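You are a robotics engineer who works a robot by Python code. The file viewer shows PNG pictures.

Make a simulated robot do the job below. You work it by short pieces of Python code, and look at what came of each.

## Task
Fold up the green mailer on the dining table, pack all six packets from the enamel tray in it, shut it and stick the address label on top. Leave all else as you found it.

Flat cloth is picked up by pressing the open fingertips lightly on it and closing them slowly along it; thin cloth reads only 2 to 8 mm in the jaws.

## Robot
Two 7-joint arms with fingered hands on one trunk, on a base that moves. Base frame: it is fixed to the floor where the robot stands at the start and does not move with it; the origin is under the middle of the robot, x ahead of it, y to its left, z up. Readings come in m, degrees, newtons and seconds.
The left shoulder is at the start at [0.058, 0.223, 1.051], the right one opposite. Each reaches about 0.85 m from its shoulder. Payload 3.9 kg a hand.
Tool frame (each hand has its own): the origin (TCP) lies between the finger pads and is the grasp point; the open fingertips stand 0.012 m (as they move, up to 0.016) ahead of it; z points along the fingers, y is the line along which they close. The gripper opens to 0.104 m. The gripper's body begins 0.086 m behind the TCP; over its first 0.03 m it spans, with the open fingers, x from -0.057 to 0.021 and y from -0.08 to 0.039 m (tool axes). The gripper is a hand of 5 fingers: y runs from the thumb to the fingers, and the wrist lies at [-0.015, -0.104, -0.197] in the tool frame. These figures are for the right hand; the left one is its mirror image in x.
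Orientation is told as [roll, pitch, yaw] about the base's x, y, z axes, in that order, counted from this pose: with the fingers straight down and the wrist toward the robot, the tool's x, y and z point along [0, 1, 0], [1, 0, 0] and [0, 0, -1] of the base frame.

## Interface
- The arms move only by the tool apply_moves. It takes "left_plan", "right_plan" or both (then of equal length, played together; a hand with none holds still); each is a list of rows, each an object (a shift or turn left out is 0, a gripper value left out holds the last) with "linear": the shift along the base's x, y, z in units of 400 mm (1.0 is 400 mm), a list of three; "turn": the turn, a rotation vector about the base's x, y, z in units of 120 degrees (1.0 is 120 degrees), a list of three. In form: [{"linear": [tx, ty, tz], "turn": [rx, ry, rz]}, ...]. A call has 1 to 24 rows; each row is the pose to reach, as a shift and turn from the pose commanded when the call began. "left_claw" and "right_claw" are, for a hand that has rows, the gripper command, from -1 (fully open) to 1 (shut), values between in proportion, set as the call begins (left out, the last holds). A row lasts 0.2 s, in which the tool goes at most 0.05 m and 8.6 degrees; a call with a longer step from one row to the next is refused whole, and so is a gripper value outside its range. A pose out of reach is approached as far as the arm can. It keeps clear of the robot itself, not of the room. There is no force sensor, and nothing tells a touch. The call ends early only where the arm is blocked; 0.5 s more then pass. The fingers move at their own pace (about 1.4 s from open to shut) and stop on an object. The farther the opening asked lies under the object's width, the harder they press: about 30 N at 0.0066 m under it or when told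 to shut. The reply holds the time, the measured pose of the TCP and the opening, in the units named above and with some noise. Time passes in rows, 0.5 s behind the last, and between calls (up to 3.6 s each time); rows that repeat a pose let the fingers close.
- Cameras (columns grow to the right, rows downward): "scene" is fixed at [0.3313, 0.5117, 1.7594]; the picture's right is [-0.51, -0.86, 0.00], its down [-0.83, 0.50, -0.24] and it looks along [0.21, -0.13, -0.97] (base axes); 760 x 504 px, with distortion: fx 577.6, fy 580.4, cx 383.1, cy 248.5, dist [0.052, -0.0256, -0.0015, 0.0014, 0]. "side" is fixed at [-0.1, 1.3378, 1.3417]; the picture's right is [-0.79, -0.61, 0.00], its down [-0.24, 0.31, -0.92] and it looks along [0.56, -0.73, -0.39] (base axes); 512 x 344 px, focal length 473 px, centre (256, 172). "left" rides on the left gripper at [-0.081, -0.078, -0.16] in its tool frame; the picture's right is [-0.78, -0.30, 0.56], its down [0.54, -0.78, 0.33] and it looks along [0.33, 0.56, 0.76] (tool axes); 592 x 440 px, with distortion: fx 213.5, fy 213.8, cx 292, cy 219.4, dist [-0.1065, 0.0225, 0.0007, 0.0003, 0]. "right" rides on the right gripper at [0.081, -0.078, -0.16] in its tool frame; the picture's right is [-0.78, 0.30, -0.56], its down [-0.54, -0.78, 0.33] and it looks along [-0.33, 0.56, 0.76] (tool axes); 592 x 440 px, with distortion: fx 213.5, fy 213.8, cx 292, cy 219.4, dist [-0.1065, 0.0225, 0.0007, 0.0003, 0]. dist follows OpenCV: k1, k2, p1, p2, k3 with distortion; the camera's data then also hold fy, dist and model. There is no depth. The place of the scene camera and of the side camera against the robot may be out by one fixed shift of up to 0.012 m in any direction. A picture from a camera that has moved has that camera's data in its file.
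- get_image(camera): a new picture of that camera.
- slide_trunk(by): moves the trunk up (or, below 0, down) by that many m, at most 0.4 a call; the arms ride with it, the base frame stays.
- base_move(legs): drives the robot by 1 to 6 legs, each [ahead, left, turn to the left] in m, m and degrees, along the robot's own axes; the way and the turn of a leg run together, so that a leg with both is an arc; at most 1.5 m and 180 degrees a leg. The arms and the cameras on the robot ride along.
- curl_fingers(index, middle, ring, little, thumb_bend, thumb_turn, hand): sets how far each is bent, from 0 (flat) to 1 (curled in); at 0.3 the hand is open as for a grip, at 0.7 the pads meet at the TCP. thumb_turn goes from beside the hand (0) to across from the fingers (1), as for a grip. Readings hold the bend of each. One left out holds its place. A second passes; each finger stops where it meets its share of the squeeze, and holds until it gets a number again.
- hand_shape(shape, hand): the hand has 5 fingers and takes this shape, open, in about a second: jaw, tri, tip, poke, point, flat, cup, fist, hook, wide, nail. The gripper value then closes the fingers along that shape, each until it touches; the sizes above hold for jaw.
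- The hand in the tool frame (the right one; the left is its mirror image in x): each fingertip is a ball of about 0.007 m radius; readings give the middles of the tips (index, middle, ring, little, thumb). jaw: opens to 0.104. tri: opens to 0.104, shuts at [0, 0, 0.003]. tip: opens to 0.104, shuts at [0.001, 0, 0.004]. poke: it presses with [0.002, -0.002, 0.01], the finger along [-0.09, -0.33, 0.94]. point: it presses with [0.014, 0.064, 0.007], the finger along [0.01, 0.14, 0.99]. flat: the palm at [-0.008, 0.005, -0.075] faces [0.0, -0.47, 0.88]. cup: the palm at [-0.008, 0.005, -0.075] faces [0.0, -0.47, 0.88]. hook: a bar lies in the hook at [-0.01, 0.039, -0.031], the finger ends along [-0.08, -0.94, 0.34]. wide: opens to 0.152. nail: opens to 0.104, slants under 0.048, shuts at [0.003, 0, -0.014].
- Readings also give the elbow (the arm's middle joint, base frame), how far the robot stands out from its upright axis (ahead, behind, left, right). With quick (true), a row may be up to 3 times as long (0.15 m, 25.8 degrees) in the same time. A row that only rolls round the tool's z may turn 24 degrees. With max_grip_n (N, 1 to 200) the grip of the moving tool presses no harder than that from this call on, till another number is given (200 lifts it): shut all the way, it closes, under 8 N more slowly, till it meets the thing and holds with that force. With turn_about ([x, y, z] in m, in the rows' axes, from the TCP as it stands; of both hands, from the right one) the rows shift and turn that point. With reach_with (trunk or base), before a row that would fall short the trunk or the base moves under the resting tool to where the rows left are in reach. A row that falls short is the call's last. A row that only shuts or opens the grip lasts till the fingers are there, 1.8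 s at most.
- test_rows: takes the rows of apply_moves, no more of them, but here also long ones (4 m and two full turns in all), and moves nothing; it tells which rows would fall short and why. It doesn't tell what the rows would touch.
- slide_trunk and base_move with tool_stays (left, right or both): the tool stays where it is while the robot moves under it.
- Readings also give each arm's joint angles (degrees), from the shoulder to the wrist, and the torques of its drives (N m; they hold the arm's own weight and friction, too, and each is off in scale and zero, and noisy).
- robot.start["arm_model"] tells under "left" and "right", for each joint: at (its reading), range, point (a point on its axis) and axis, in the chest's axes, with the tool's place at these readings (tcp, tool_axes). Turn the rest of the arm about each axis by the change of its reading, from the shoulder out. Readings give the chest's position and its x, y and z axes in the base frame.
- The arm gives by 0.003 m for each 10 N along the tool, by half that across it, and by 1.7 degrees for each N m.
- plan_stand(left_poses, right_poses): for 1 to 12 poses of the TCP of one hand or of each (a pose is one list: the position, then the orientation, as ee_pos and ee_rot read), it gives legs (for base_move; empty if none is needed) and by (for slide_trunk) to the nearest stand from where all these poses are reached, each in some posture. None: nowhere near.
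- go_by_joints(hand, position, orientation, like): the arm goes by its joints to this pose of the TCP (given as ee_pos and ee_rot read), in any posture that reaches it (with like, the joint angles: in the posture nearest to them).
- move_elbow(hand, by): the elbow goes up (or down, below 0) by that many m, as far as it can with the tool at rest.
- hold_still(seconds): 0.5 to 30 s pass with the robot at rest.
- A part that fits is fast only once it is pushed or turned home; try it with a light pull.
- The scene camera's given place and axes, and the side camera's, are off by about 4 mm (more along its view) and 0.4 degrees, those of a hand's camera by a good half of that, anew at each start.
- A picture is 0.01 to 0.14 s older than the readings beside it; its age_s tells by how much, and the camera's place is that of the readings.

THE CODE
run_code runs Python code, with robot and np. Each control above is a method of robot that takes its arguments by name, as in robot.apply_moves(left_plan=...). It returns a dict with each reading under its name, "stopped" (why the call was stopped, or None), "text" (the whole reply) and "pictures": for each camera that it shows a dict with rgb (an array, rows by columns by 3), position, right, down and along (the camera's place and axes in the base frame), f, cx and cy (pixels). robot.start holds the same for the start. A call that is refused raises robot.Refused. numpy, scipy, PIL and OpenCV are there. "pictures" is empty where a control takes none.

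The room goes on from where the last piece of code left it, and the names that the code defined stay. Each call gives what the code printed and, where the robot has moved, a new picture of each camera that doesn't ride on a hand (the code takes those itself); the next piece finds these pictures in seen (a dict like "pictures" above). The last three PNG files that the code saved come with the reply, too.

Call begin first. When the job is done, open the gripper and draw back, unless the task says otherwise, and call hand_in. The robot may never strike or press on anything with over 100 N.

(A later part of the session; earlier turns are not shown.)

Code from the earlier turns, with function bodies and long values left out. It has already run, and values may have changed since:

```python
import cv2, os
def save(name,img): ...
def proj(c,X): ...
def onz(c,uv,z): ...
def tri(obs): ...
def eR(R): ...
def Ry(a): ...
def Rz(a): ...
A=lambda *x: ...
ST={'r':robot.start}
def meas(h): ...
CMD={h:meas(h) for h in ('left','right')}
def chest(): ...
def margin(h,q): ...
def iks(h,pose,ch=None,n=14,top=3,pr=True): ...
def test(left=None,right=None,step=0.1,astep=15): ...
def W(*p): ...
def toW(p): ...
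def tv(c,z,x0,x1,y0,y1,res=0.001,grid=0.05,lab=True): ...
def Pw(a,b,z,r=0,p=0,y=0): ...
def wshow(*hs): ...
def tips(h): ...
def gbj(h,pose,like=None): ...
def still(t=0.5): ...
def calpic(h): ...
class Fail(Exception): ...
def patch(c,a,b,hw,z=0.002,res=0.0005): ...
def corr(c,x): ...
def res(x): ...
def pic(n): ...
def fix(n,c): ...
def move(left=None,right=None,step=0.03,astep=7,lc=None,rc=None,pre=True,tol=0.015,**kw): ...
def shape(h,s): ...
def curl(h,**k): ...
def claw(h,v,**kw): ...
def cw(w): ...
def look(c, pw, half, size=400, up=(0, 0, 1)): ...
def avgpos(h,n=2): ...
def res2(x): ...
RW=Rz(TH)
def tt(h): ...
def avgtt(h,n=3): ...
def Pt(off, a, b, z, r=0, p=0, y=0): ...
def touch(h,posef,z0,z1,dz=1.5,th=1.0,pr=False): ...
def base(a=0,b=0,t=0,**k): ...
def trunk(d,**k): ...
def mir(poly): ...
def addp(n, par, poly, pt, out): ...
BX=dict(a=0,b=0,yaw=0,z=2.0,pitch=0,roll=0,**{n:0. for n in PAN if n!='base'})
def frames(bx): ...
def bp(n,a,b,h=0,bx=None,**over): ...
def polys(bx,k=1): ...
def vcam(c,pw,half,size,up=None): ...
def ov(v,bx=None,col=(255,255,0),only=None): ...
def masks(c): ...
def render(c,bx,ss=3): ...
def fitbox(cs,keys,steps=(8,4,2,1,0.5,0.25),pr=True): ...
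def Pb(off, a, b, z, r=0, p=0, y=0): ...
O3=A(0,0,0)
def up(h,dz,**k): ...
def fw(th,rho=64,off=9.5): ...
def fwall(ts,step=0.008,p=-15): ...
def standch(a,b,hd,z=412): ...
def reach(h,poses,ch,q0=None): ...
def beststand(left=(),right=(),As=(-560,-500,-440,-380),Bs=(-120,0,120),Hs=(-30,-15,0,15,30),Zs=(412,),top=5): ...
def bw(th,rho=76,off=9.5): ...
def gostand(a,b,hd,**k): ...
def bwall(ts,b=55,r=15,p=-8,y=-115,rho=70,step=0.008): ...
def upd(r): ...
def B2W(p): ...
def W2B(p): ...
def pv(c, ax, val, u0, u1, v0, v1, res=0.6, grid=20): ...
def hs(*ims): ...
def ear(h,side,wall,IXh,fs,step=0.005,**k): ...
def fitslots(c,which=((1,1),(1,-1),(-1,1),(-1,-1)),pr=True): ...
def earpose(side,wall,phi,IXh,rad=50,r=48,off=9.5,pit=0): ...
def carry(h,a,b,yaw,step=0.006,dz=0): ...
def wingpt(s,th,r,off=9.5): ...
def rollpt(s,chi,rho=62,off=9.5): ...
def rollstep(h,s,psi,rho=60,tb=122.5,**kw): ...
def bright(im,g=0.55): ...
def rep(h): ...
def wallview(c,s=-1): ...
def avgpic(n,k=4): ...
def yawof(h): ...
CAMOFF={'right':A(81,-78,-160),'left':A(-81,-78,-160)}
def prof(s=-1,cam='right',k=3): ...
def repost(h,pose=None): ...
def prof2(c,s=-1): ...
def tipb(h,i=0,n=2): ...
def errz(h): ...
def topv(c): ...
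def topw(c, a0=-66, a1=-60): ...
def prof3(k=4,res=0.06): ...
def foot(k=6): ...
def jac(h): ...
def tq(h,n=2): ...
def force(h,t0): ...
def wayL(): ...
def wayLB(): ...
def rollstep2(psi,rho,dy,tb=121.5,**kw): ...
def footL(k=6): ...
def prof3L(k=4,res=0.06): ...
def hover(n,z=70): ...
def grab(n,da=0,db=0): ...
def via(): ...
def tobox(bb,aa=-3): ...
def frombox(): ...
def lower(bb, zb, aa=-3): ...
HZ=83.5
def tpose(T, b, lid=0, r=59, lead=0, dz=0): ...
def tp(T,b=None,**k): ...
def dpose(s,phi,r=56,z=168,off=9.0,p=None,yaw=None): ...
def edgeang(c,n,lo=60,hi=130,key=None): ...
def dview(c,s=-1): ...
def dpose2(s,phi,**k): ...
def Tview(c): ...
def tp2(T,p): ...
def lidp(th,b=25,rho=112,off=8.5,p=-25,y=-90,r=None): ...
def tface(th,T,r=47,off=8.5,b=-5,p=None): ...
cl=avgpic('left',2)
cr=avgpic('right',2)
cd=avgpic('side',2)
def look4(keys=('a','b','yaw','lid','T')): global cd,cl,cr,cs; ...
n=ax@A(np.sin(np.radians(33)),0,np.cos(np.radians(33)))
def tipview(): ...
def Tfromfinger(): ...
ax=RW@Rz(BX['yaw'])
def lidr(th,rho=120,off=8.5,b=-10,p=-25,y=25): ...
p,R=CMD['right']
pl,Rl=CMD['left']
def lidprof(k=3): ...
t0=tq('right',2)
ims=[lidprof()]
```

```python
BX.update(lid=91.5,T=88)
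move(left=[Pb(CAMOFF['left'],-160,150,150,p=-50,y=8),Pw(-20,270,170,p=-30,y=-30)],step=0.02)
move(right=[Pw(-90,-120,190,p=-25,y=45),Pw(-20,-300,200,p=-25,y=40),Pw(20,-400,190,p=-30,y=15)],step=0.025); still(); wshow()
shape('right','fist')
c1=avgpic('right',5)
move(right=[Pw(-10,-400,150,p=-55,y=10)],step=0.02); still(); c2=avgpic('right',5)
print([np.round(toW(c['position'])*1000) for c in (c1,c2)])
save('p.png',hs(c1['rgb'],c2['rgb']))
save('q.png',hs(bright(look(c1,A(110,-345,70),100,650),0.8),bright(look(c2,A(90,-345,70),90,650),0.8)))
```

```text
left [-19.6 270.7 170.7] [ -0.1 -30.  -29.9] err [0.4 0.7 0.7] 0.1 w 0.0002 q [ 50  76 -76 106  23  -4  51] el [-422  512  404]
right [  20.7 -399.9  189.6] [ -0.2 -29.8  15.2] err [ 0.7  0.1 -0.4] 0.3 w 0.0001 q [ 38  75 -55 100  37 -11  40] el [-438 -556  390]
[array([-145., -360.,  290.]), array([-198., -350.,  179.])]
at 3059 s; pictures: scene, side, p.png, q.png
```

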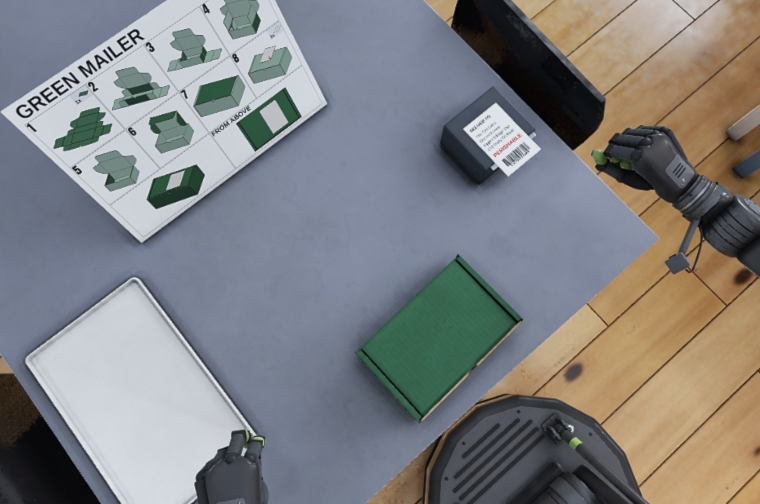

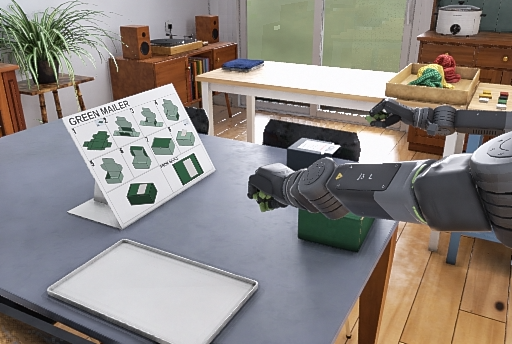

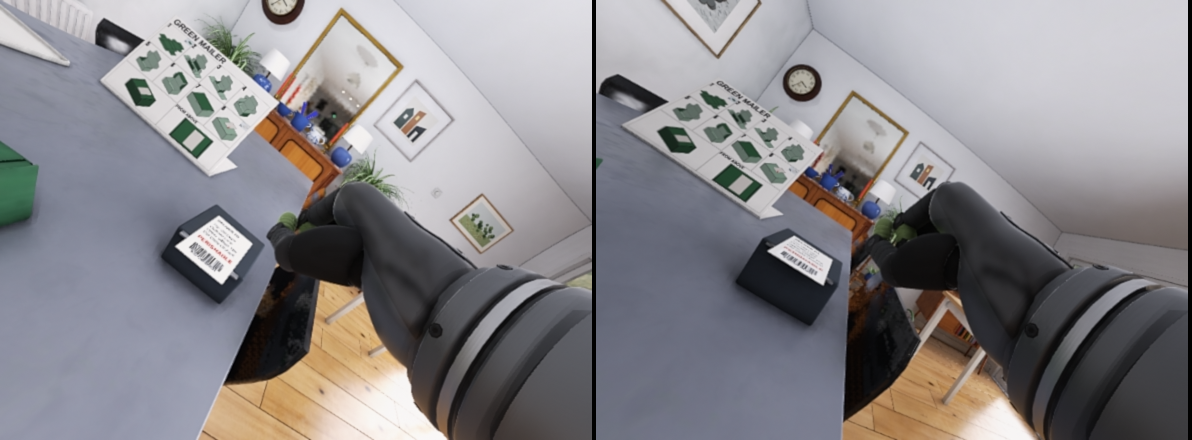

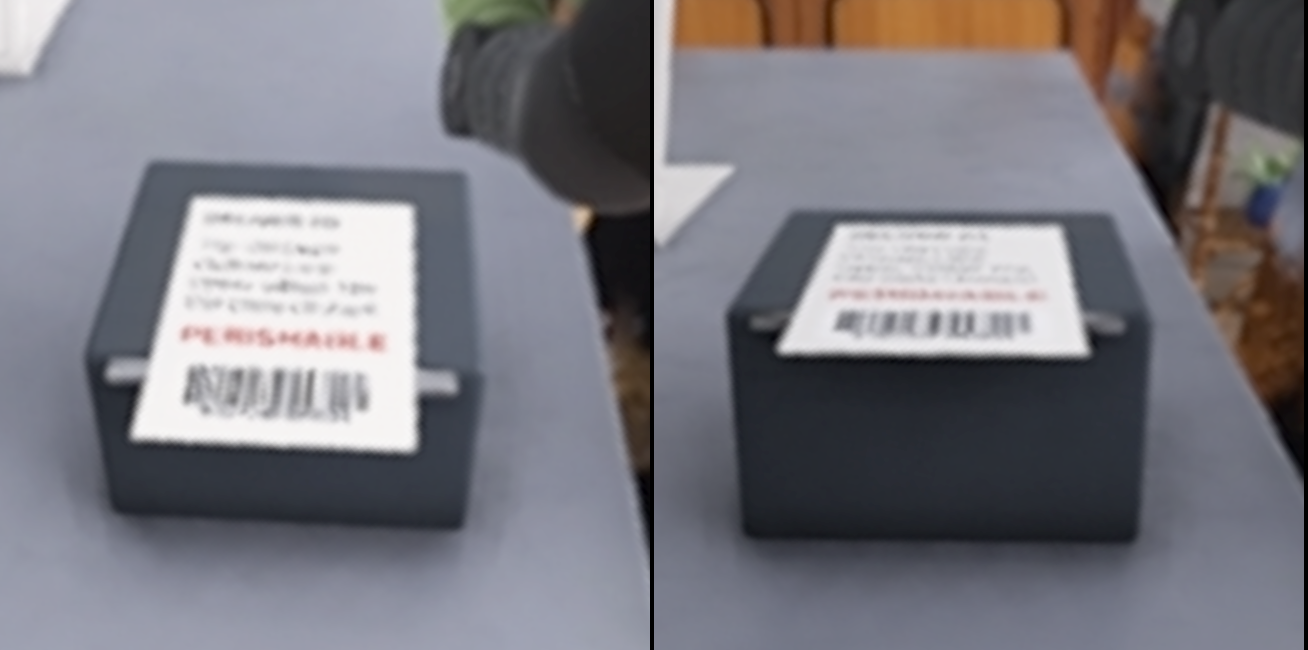

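```python
cs=avgpic('scene',5)
move(right=[Pw(-20,-330,170,p=-45,y=-10),Pb(O3,0,0,0) and Pt(CAMOFF['right'],-90,-200,175,p=-50,y=-45)],step=0.025) if False else None
def corners(c,ctr,half=95,size=760):
    v=vcam(c,ctr,half,size); g=v['rgb'].min(2); m=(g>0.5*(np.percentile(g,97)+40)).astype(np.uint8)
    m=cv2.morphologyEx(m,cv2.MORPH_OPEN,np.ones((5,5),np.uint8))
    cn=max(cv2.findContours(m,cv2.RETR_EXTERNAL,cv2.CHAIN_APPROX_NONE)[0],key=lambda k:cv2.contourArea(k)*(cv2.pointPolygonTest(k,(size/2,size/2),False)>0))
    P=cn[:,0].astype(float); q=cv2.approxPolyDP(cv2.convexHull(cn),size*0.035,True)[:,0].astype(float); L=[]
    for i in range(len(q)):
        a_,b_=q[i],q[(i+1)%len(q)]; d=(b_-a_)/np.linalg.norm(b_-a_); t=(P-a_)@d/np.linalg.norm(b_-a_); e=np.abs(np.cross(d,P-a_))
        S=P[(t>0.1)&(t<0.9)&(e<8)]; l=cv2.fitLine(S.astype(np.float32),cv2.DIST_HUBER,0,0.01,0.01).ravel(); L.append(np.cross([l[2],l[3],1],[l[2]+l[0],l[3]+l[1],1]))
    C=np.array([np.cross(L[i-1],L[i]) for i in range(len(L))]); C=C[:,:2]/C[:,2:]
    for x in C: cv2.circle(v['rgb'],tuple(np.round(x).astype(int)),4,(255,0,0),1)
    return v,C
obs=[]; ims=[]
for c in (cs,c1,c2):
    v,C=corners(c,A(115,-340,72)); X=np.array([toW(onz(v,x,0.072))*1000 for x in C]) if False else None
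    o=np.lexsort((C[:,0],C[:,1]>C[:,1].mean())); obs.append((v,C[o])); ims.append(cv2.resize(v['rgb'],(480,480))); print(len(C))
LC=[]
for k in range(4):
    X,res=tri([(v,C[k]) for v,C in obs]); LC.append(toW(X)*1000); print(np.round(LC[-1],1),res)
    X,res=tri([(v,C[k]) for v,C in obs[1:]]); print('   hand only',np.round(toW(X)*1000,1))
save('q.png',hs(*ims))
```

```text
6
6
4
[ 167.3 -295.6   77. ] [array([ 1.3, -0.2]), array([-1.7, -0.4]), array([0.6, 0.9])]
   hand only [ 166.5 -295.9   77.5]
[ 165.  -372.9   72.9] [array([-6.7, 11.8]), array([  1.7, -25.8]), array([ 3.8, 16. ])]
   hand only [ 135.2 -370.8   85.9]
[  63.3 -319.3   99.2] [array([128. , -31.9]), array([-251.6,  182. ]), array([ 114.7, -117.8])]
   hand only [  39.6 -335.8  120.4]
[  20.9 -319.9   74.5] [array([ 80., 135.]), array([ 185.5, -173.4]), array([-274.7,   72. ])]
   hand only [ -69.3 -338.7  139.3]
at 3059 s; pictures: q.png
```

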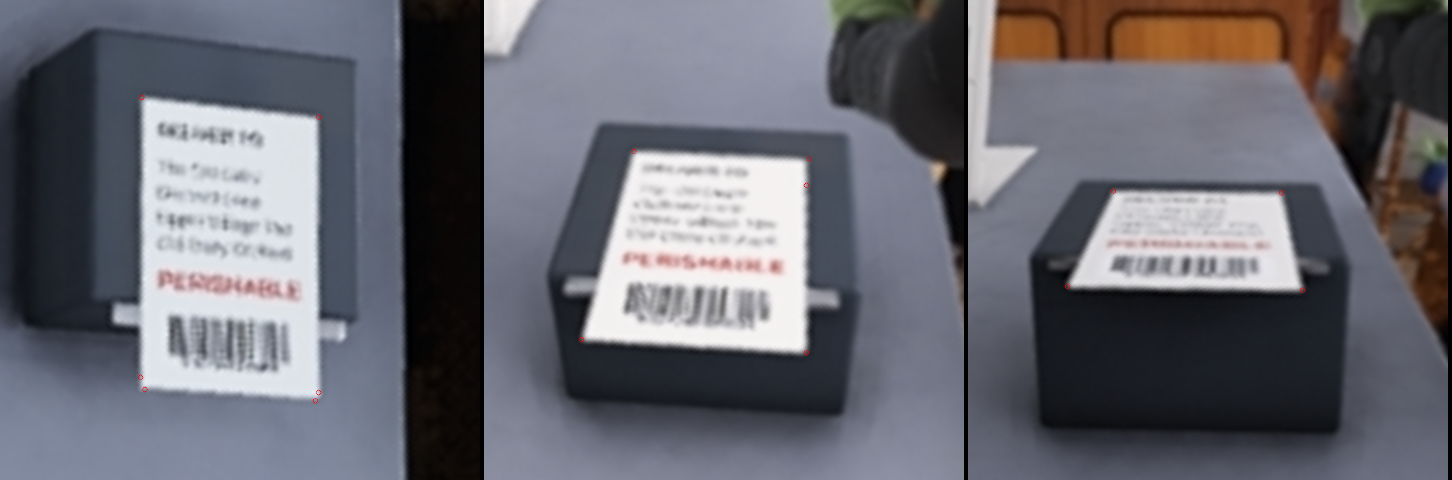

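```python
PKS={'TL':[(141,98),(149,151),(146,192)],'TR':[(319,116),(323,158),(314,193)],'BL':[(141,388),(99,340),(100,286)],'BR':[(318,401),(323,353),(335,290)],'barL':[(112,322),(82,294),(82,268)],'barR':[(345,338),(354,308),(361,272)]}
LC={}
for k,ps in PKS.items():
    o=[(v,(np.array(p,float)+0.5)*760/480-0.5) for (v,_),p in zip(obs,ps)]
    X,res=tri(o); X2,_=tri(o[1:]); LC[k]=toW(X)*1000; print(k,np.round(LC[k],1),np.round(toW(X2)*1000,1),res)
```

```text
TL [ 167.2 -295.7   76.5] [ 167.6 -295.8   76.5] [array([ 1.5, -0.7]), array([-0.7,  0.6]), array([-0.5,  0.2])]
TR [ 167.5 -372.6   76.9] [ 167.9 -372.4   76.6] [array([-2. ,  0.3]), array([-0.1, -0.2]), array([ 1.7, -0.7])]
BL [  52.8 -296.5   76.5] [  52.4 -296.7   76.9] [array([ 1.3, -0.4]), array([-1.5, -0.2]), array([0.1, 1.1])]
BR [  52.  -372.6   76.6] [  52.8 -372.8   76.3] [array([ 1.6, -0.9]), array([-1.1,  1.5]), array([-0.7, -0.1])]
barL [  78.  -285.1   73.4] [  78.  -285.    73.3] [array([-0.3,  0.1]), array([ 0.3, -0. ]), array([ 0. , -0.2])]
barR [  78.1 -384.6   73.5] [  79.  -384.2   72.6] [array([-4.9,  0.5]), array([ 2.3, -0. ]), array([ 2.7, -2.5])]
at 3059 s; pictures: none, as the robot has not moved
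```

```python
LP=A(0,0,3)
def lab(a,b=-334.4,z=76.5,p=-62,y=0): return Pt(LP,a,b,z,p=p,y=y)
shape('right','tri'); claw('right',cw(28),max_grip_n=10); print(np.round(avgtt('right',2),1))
print(np.round(reach('right',[lab(10,z=110),lab(30),lab(67),lab(55,z=130),lab(0,z=160)],chest(),np.array(ST['r']['right_joint angles']))))
move(right=[lab(0,z=120),lab(25,z=90)],step=0.02); still(); wshow('right')
move(right=[lab(30,z=77.5)],step=0.008); still(); wshow('right')
move(left=[Pw(30,200,190,p=-35,y=-55),Pt(CAMOFF['left'],20,20,215,p=-40,y=-85)],step=0.03); still(); wshow('left')
cr=avgpic('right',3); cl=avgpic('left',3)
print(np.round(tips('right'),1))
save('p.png',hs(cr['rgb'],cl['rgb']))
save('q.png',hs(bright(look(cr,A(55,-334,76),60,550),0.7),bright(look(cl,A(0,-334,70),170,550),0.7)))
```

```text
[[  9.7  20.9   4.1]
 [ -8.9  21.    2.8]
 [-24.1  -7.6 -54.5]
 [-35.7  -8.3 -61.7]
 [  0.  -21.1   2.8]]
[35. 34. 35. 38. 39.]
right [  23.1 -334.8   91.1] [ -0.4 -62.1   0.4] err [ 0.7 -0.4 -0.3] 0.2 w 0.0299 q [ -1  10   8  84 -21  18  31] el [-495 -300  145]
right [  27.8 -334.1   78.5] [ -0.3 -62.1   0.4] err [ 0.4  0.3 -0.4] 0.2 w 0.0299 q [  0   9   8  81 -21  20  30] el [-488 -297  143]
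Traceback (most recent call last):
  File "code199", line 7, in <module>
    move(left=[Pw(30,200,190,p=-35,y=-55),Pt(CAMOFF['left'],20,20,215,p=-40,y=-85)],step=0.03); still(); wshow('left')
    ~~~~^^^^^^^^^^^^^^^^^^^^^^^^^^^^^^^^^^^^^^^^^^^^^^^^^^^^^^^^^^^^^^^^^^^^^^^^^^^^^^^^^^^^^^
  File "code14", line 18, in move
    raise Fail('PRETEST n=%d: '%len(idx)+'\n'.join(l for l in t.split('\n') if 'fingertips at' not in l))
Fail: PRETEST n=16: left hand would fall short: row 15, 16 (row 15: the arm is stretched; short by 0.028 m and 2.0 degrees; the last pose is in reach with the trunk moved by -0.2 m; with reach_with the robot looks for a place from which the rows are in reach)
at 3068 s; pictures: scene, side
```

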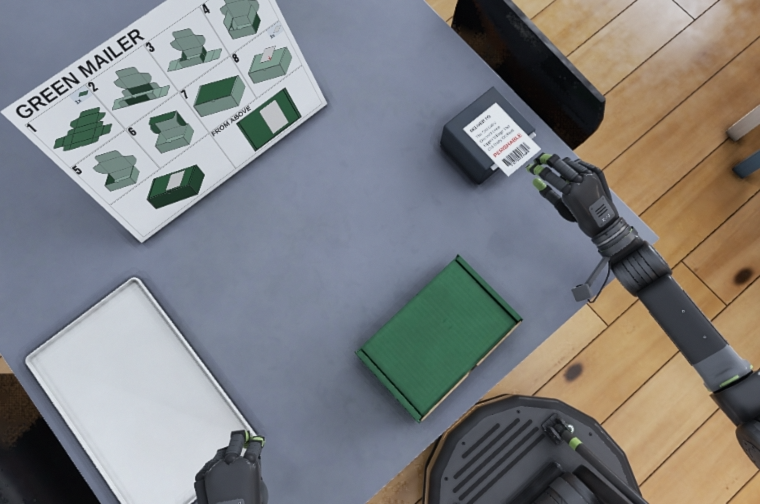

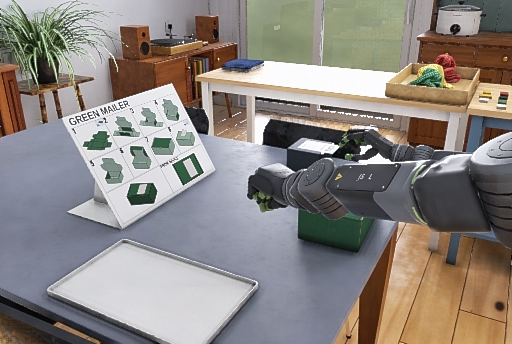

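```python
move(left=[Pw(-20,200,190,p=-35,y=-55),Pt(CAMOFF['left'],-70,40,210,p=-42,y=-82)],step=0.03); still(); wshow('left')
cr=avgpic('right',3); cl=avgpic('left',3)
print(np.round(tips('right'),1))
save('p.png',hs(cr['rgb'],cl['rgb']))
save('q.png',hs(bright(look(cr,A(55,-334,76),60,550),0.7),bright(look(cl,A(-40,-334,70),210,550),0.7)))
```

```text
left [  32.8 -112.1  143.2] [ -0.1 -41.9 -82.1] err [-0.3  0.1 -0.1] 0.2 w 0.0002 q [  73   13 -108   51   16   42   60] el [-199  260  365]
[[  41.2 -326.9   94.5]
 [  40.1 -345.5   95.2]
 [ -23.9 -360.7   96.9]
 [ -30.6 -372.4   99.7]
 [  20.3 -336.7   58.1]]
at 3072 s; pictures: scene, side, p.png, q.png
```

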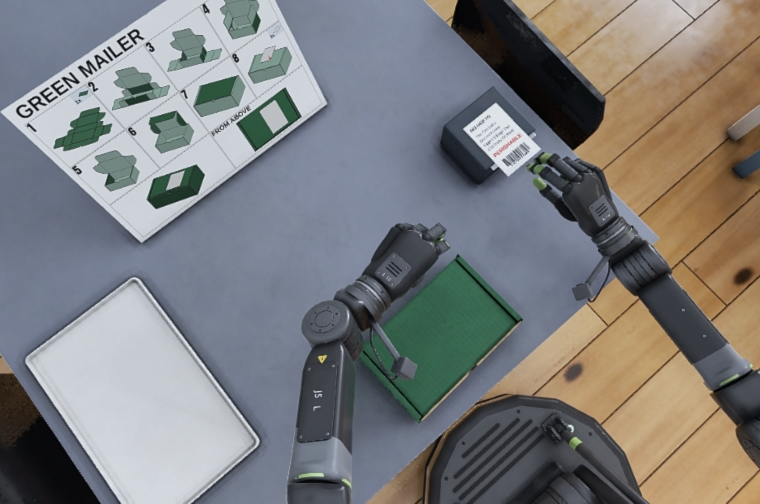

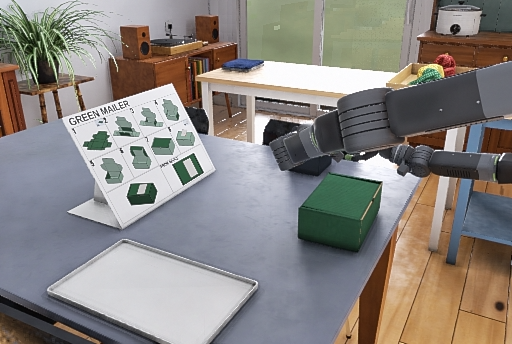

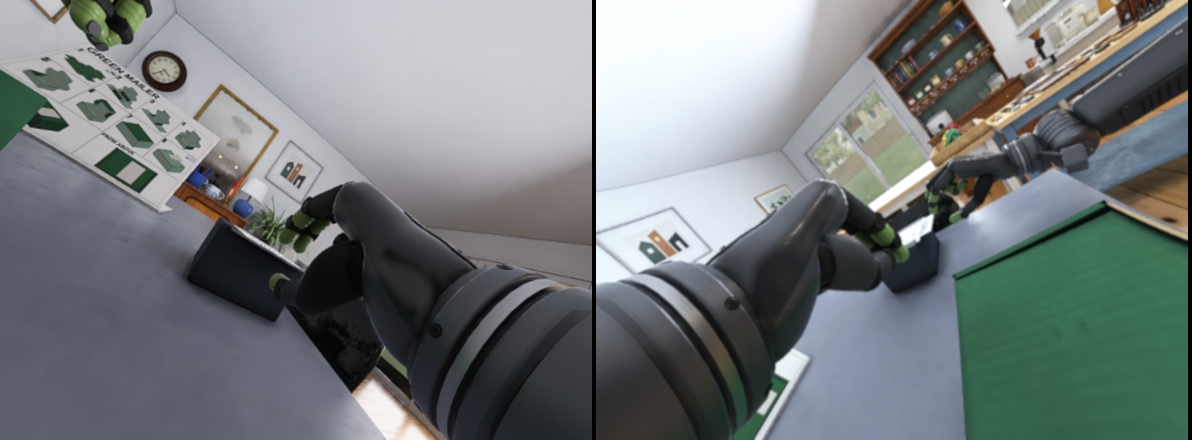

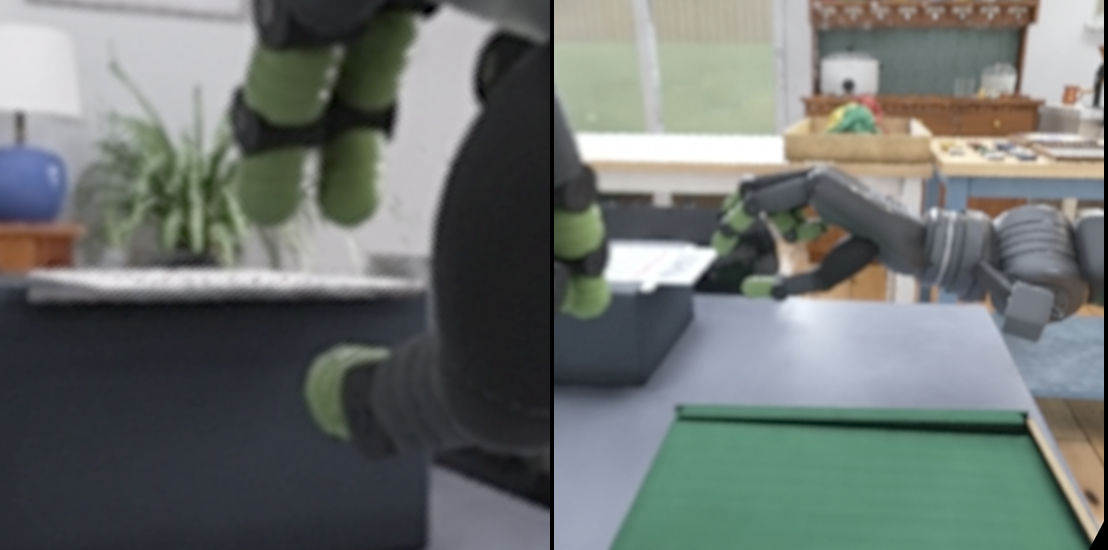

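```python
move(right=[lab(45,z=77,p=-66),lab(67,z=77,p=-66)],step=0.006,astep=2); still()
def lv(ctr=A(75,-334,78)):
    return np.vstack([bright(look(avgpic('right',2),ctr,55,400),0.7),bright(look(avgpic('left',2),ctr+A(20,0,0),95,400),0.8)])
ims=[lv()]
claw('right',cw(10),max_grip_n=8); still(1); print(np.round(tips('right')[[0,1,4]],1),ST['r']['right_width']); ims.append(lv())
claw('right',1,max_grip_n=8); still(2); print(np.round(tips('right')[[0,1,4]],1),ST['r']['right_width'],errz('right')); ims.append(lv())
save('q.png',hs(*ims))
```

```text
[[  72.9 -324.2   87.2]
 [  73.3 -342.2   88. ]
 [  61.6 -334.5   65. ]] 0.0102
[[  69.1 -323.9   82.3]
 [  70.8 -342.4   82.3]
 [  63.7 -333.8   69.8]] 0.0 [ 0.2  1.1 -0. ]
at 3081 s; pictures: scene, side, q.png
```

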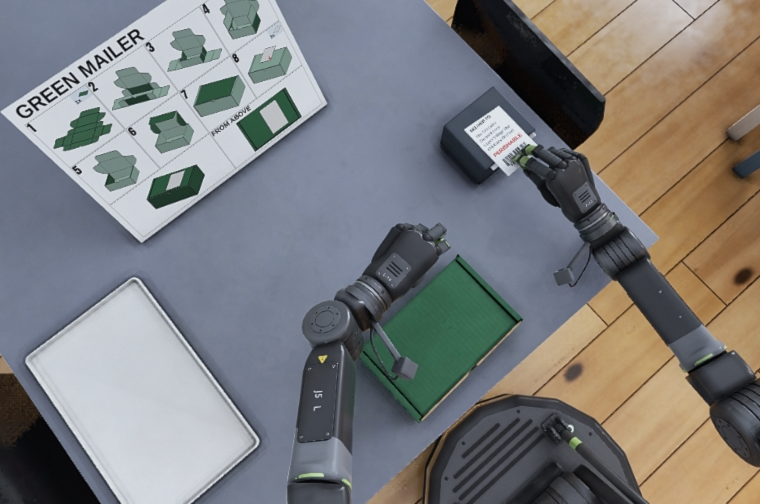

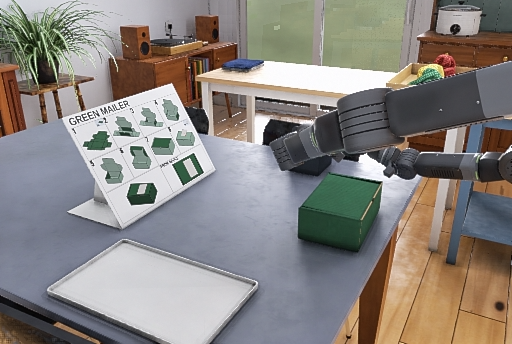

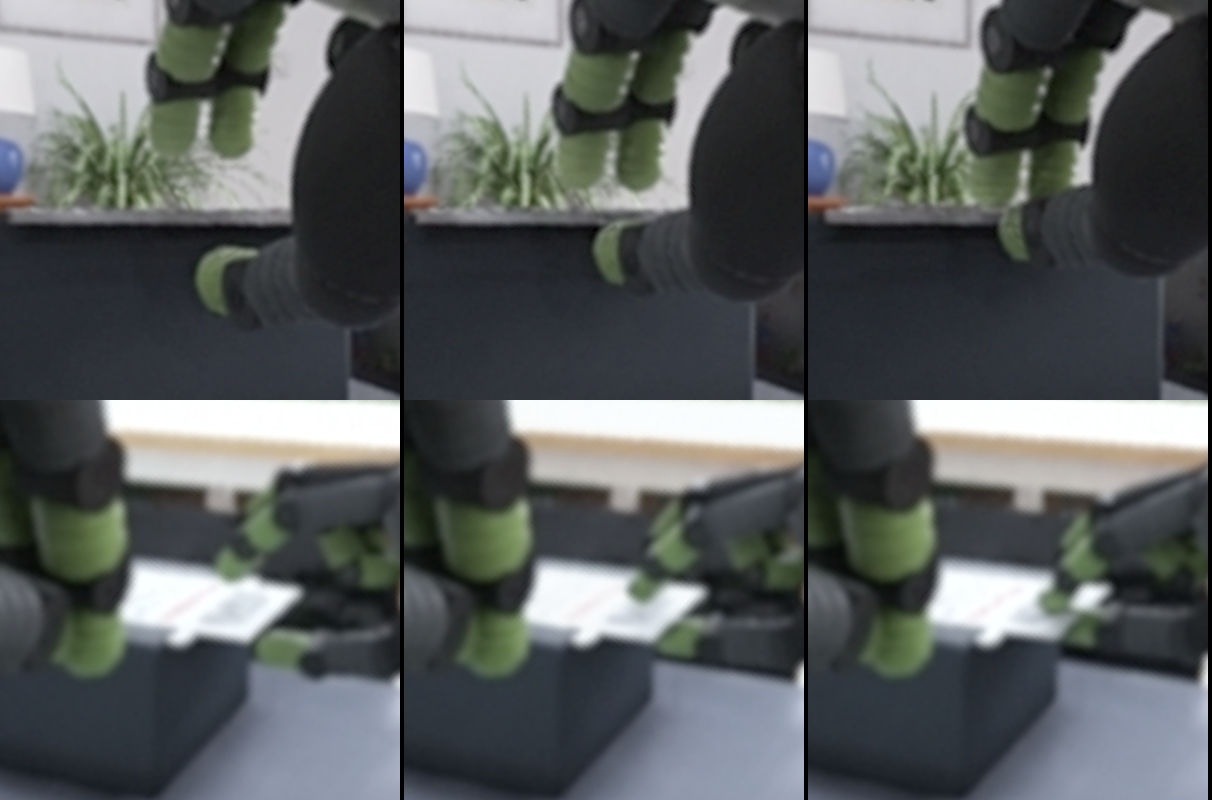

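```python
t0=tq('right',2); ims=[]
for a,z in ((62,78),(55,79.5),(45,82)):
    move(right=lab(a,z=z,p=-66),step=0.003,pre=False); F=force('right',t0)
    print(a,F,errz('right'),np.round(tt('right')[[0,1,4]],1).tolist()); ims.append(np.vstack([lv(),look(avgpic('scene',2),A(100,-334,76),95,400,up=(1,0,0))]))
    if np.linalg.norm(F)>12: break
save('q.png',hs(*ims))
```

```text
62 [-3.  -1.5  2.7] [ 1.1 -0.4 -1.4] [[9.4, 6.1, 2.4], [-7.4, 5.2, 3.5], [0.5, -8.0, 3.2]]
55 [-1.3 -1.  -0.5] [ 0.   0.7 -0.2] [[8.3, 5.8, 3.8], [-8.0, 7.1, 3.8], [0.0, -6.8, 3.5]]
45 [-3.7 -1.3  0.8] [-1.1 -0.1  0.9] [[8.3, 5.8, 3.8], [-8.4, 4.7, 3.2], [-0.1, -7.1, 2.1]]
at 3088 s; pictures: scene, side, q.png
```

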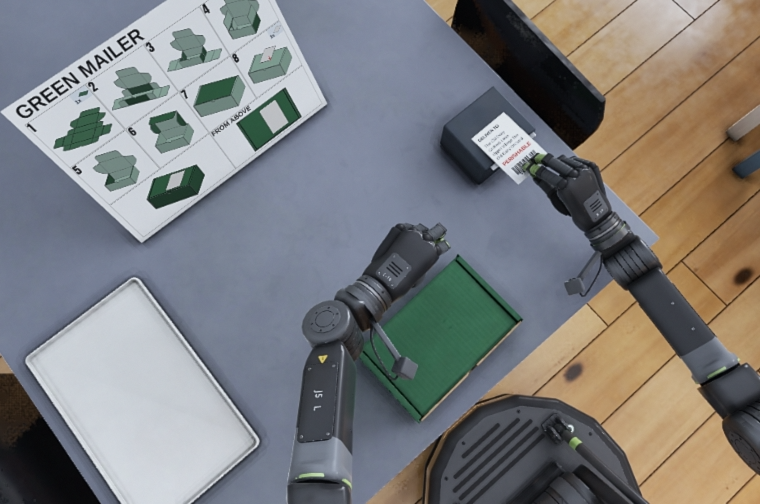

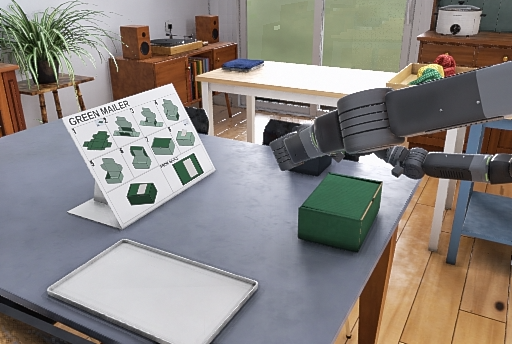

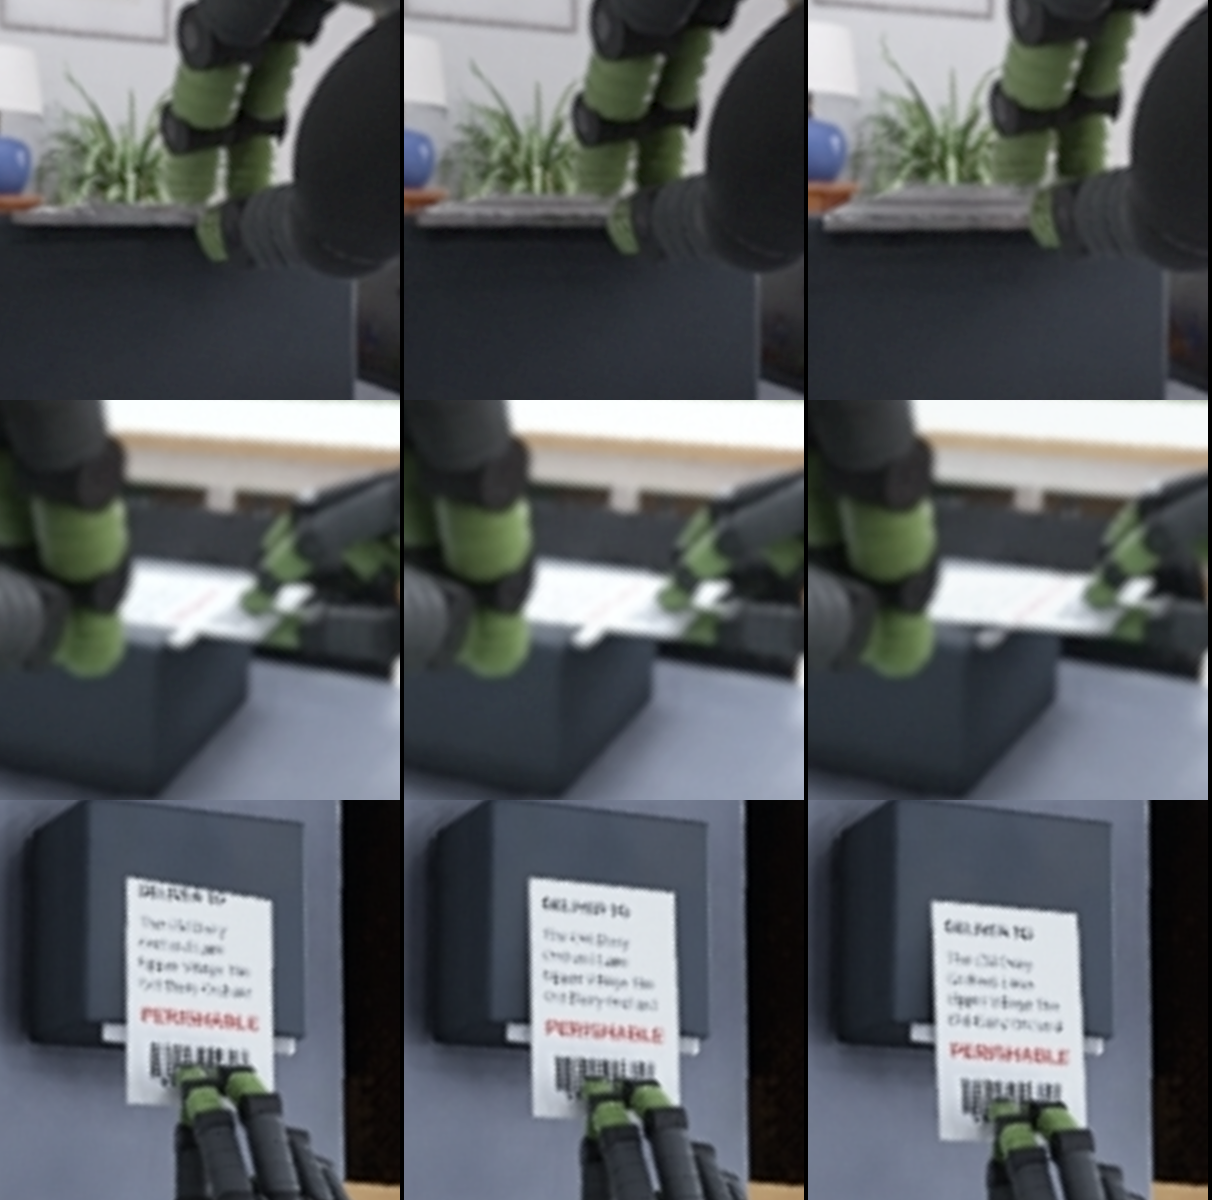

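```python
move(right=[lab(35,z=90,p=-68),lab(20,z=110,p=-72),lab(0,z=135,p=-76)],step=0.005,astep=2); still()
i0=lv(A(40,-334,115))
move(right=[lab(-30,z=170,p=-78)],step=0.008,astep=2); still(1); wshow('right')
cr=avgpic('right',3); cl=avgpic('left',3); cs=avgpic('scene',3)
save('q.png',hs(i0,lv(A(10,-334,160)),look(cs,A(30,-334,150),110,600,up=(1,0,0))))
```

```text
right [ -32.8 -334.6  170.3] [  0.7 -77.9  -0.8] err [ 0.1 -0.2 -0.3] 0.2 w 0.0 q [ -9   5  14  96 -18  30  27] el [-540 -277  141]
at 3094 s; pictures: scene, side, q.png
```

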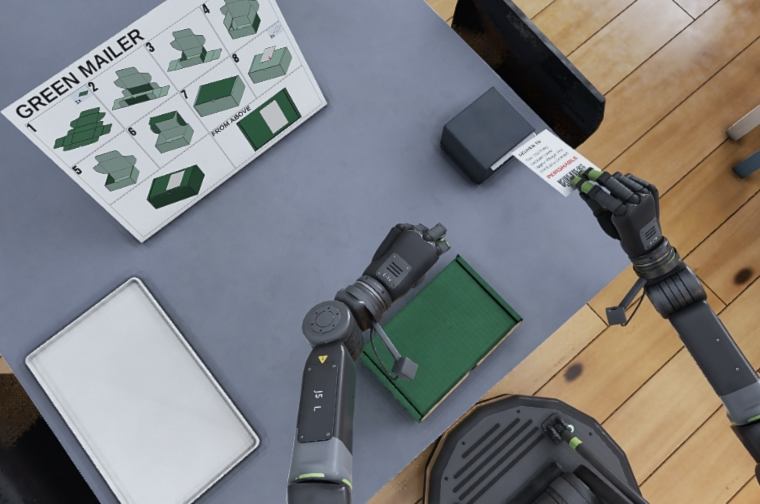

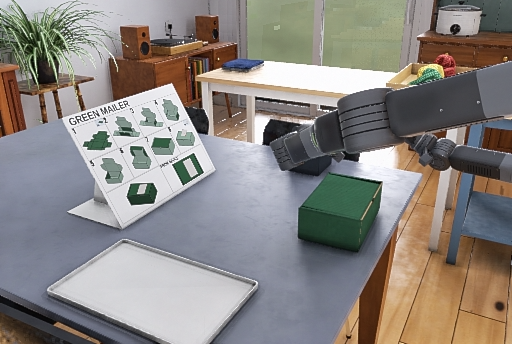

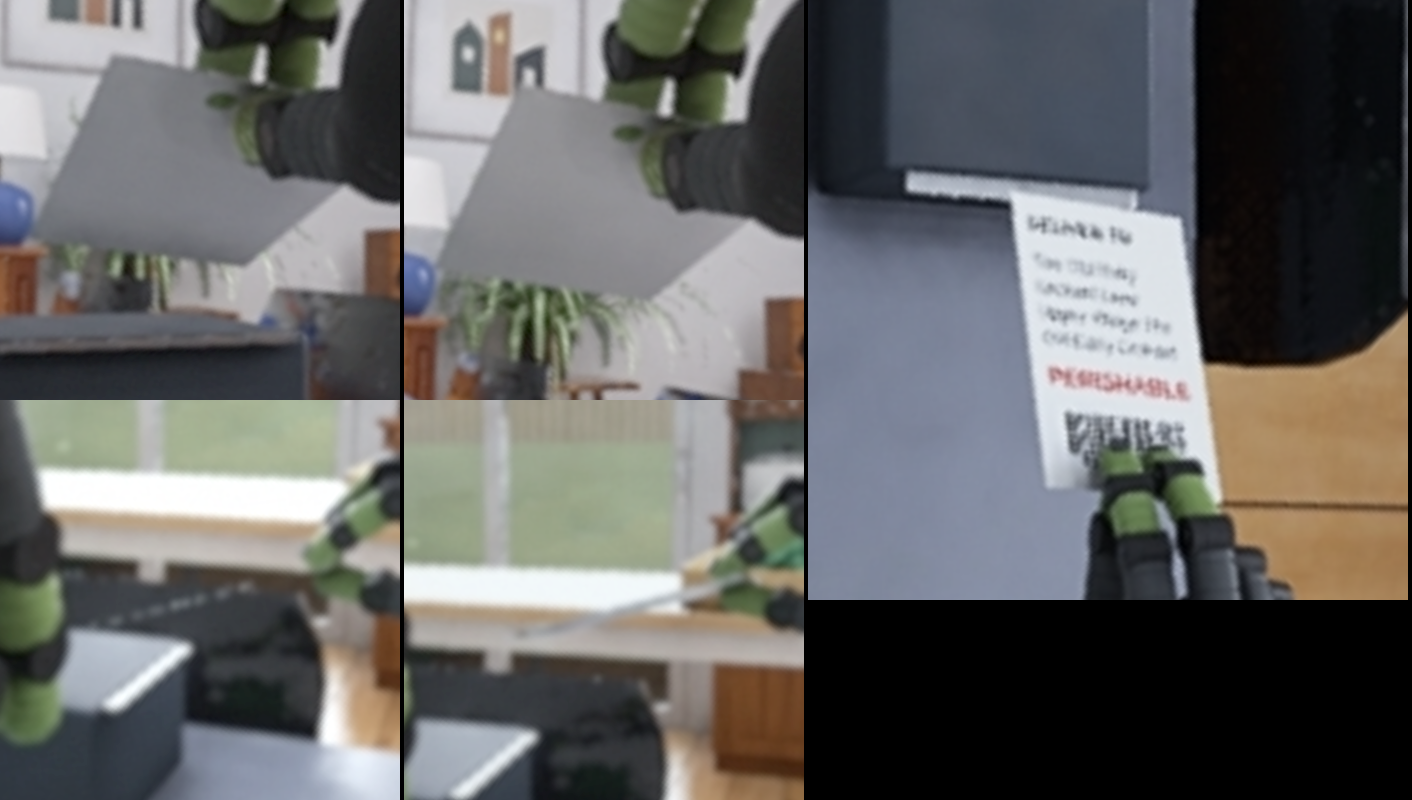

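```python
from scipy.optimize import least_squares
from scipy.spatial.transform import Rotation as Rot
LM={'TL':A(57.5,38.2,0),'TR':A(57.5,-38.2,0),'BL':A(-57.5,38.2,0),'BR':A(-57.5,-38.2,0)}
vs=vcam(cs,A(30,-334,150),110,600,up=(1,0,0)); vr=vcam(cr,A(10,-334,160),55,400,up=(0,0,1))
OB=[(vs,'TL',(203,193)),(vs,'TR',(375,217)),(vs,'BL',(237,488)),(vs,'BR',(413,503)),(vr,'BL',(119,88)),(vr,'TL',(31,273)),(vr,'TR',(251,299))]
def lres(x,OB):
    R=Rot.from_euler('xyz',x[3:6],degrees=True).as_matrix(); o=[]
    for v,k,uv in OB:
        sh=x[6:9] if v is vs else 0
        o.append((proj(v,W((x[:3]+sh+R@LM[k])/1000))[0]-uv))
    return np.r_[np.ravel(o),x[6:9]*1.0]
s=least_squares(lres,np.r_[12,-334,160,0,14,0,0,0,0],args=(OB,)); print(np.round(s.x,1),np.round(s.fun,1))
RL=Rot.from_euler('xyz',s.x[3:6],degrees=True).as_matrix(); p,R=meas('right')
LT_R=R.T@RW@RL; LT_p=R.T@(W(s.x[:3]/1000)-p)*1000; print(np.round(LT_R,2),np.round(LT_p,1))
for k in LM: print(k,np.round(s.x[:3]+RL@LM[k],1))
print('pinch in label frame',np.round(RL.T@(toW(p+R@LP/1000)*1000-s.x[:3]),1))
```

```text
[  12.1 -335.5  154.3    6.4   16.5   -0.7    0.1   -0.4   -0.8] [-0.7 -1.8 -0.9 -0.3 -0.1  1.6  1.7  0.4 -0.7  0.1  0.8 -0.4  0.5  0.5  0.1 -0.4 -0.8]
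[[-0.01  0.99 -0.11]
 [-0.08  0.11  0.99]
 [ 1.    0.02  0.08]] [-0.9 -6.2 47.3]
TL [  68.9 -298.2  142.1]
TR [  65.6 -374.1  134. ]
BL [ -41.4 -296.9  174.7]
BR [ -44.7 -372.8  166.6]
pinch in label frame [-44.6   0.8   2.7]
at 3094 s; pictures: none, as the robot has not moved
```

```python
move(left=[Pb(O3,60,60,160,p=-35,y=-85),Pb(O3,50,130,150,p=-30,y=-85)],step=0.025); still()
look4(('a','b','yaw'))
def labpose(afar,b,zfar,pitch=17):
    RLb=Rz(BX['yaw'])@Ry(pitch); far=B2W(A(afar,b,zfar)); ctr=far-RLb@A(57.5,0,0)
    R=RW@RLb@LT_R.T; return (W(ctr/1000)-R@LT_p/1000,R)
print(np.round(Ry(17)@A(1,0,0),2), np.round(eR(RW.T@labpose(57.5,-20,90)[1]),1))
way=[labpose(90,-240,150),labpose(70,-120,140),labpose(57.5,-20,130),labpose(57.5,-20,100)]
print(np.round(reach('right',way+[labpose(57.5,-20,83)],chest(),np.array(ST['r']['right_joint angles']))))
move(right=way,step=0.012,astep=3); still(); wshow('right')
cr=avgpic('right',3); cl=avgpic('left',3); cs=avgpic('scene',3); cd=avgpic('side',3)
def labW(): p,R=meas('right'); return np.array([toW(p+R@(LT_p+LT_R@LM[k])/1000)*1000 for k in ('TL','TR','BR','BL')])
def ovl(v):
    im=ov(v,only=['lid']); cv2.polylines(im,[(proj(v,W(labW()/1000))*16).astype(np.int32)],True,(255,0,0),1,cv2.LINE_AA,4); return im
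print(np.round(W2B(labW()),1))
save('q.png',hs(ovl(vcam(cs,B2W(A(0,0,90)),150,520)),bright(ovl(vcam(cl,B2W(A(0,-20,100)),110,520)),0.8),bright(ovl(vcam(cr,B2W(A(-10,-20,105)),90,520)),0.8)))
```

```text
{'a': -71.0, 'b': -27.0, 'yaw': 3.3} 22901
[ 0.96  0.   -0.29] [-25.2 -75.9  30.3]
[32. 24. 21. 29. 34.]
right [-112.   -48.   133.6] [-26.3 -76.   31.5] err [0.1 0.7 0.5] 0.3 w 0.0 q [ -9  11 -42  95  46  47 -56] el [-541 -293  143]
[[ 57.6  19.1 100.7]
 [ 57.9 -57.3 100.9]
 [-52.2 -57.5 134.2]
 [-52.4  18.9 134. ]]
at 3107 s; pictures: scene, side, q.png
```

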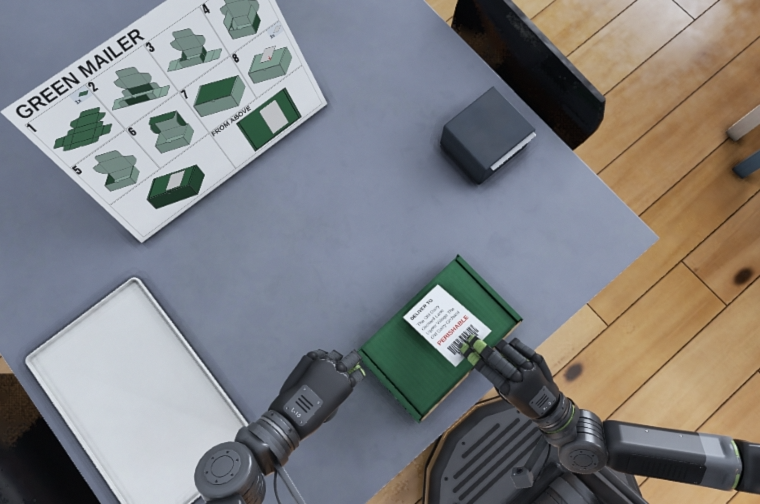

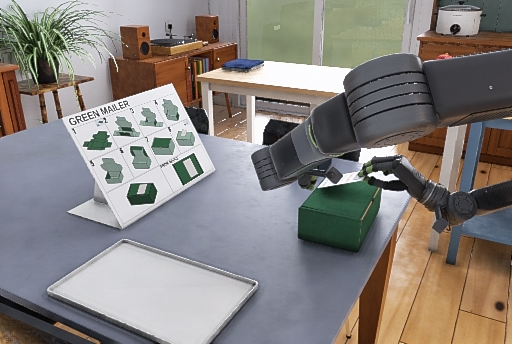

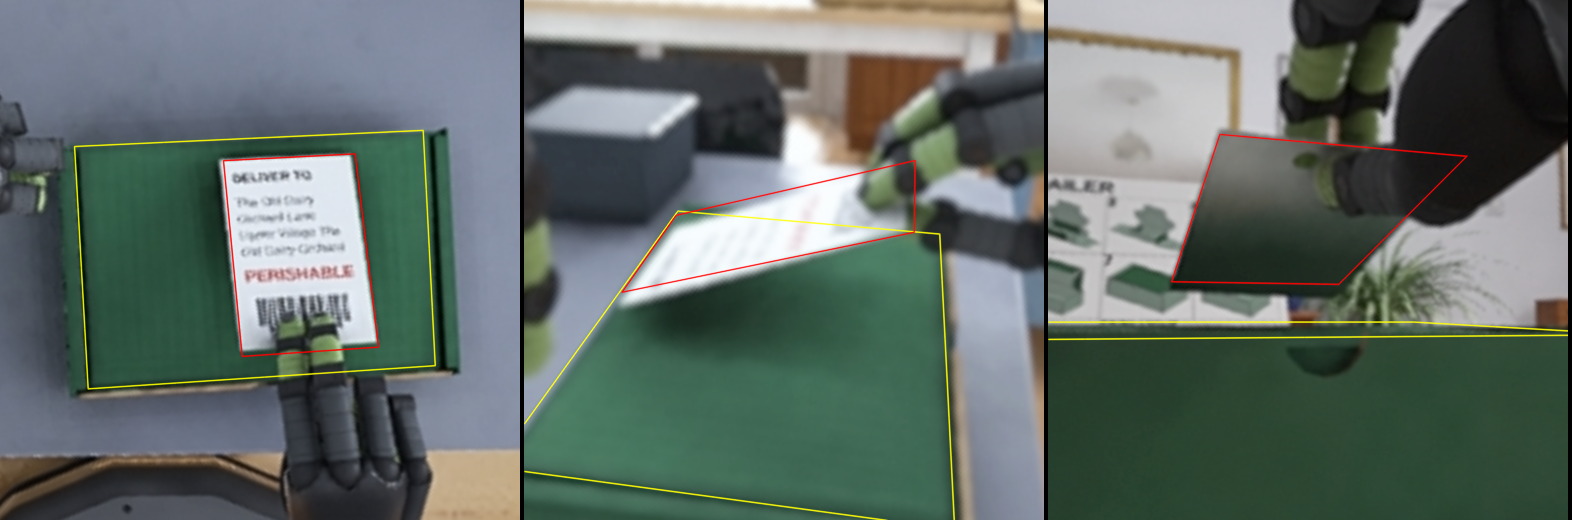

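```python
move(right=[labpose(57.5,-20,92,16),labpose(57.5,-20,87.5,15.5)],step=0.003,astep=1); still()
def lpress(a,b,z,p=-22,y=-90): return Pb(A(0,1,3.5),a,b,z,p=p,y=y)
cl=avgpic('left',3); i0=bright(ovl(vcam(cl,B2W(A(0,-20,100)),90,480)),0.8)
move(left=[lpress(48,60,135),lpress(47,-20,125),lpress(47,-20,104)],step=0.015); t0=tq('left',2)
z=104
while z>86:
    z-=2; move(left=lpress(47,-20,z),step=0.003,pre=False); F=force('left',t0)
    if F[2]<-2.5: break
print(z,F,np.round(W2B(tips('left'))[[0,1,4]],1),errz('right'))
cr=avgpic('right',3); cl=avgpic('left',3)
save('q.png',hs(i0,bright(ovl(vcam(cl,B2W(A(0,-20,100)),90,480)),0.8),bright(ovl(vcam(cr,B2W(A(-10,-20,100)),80,480)),0.8)))
```

```text
96 [-0.4 -0.  -3.8] [[ 39.5 -20.2  99.4]
 [ 57.6 -20.5 100.4]
 [ 47.3 -21.1 102.6]] [-0.6 -0.1 -0.2]
at 3120 s; pictures: scene, side, q.png
```

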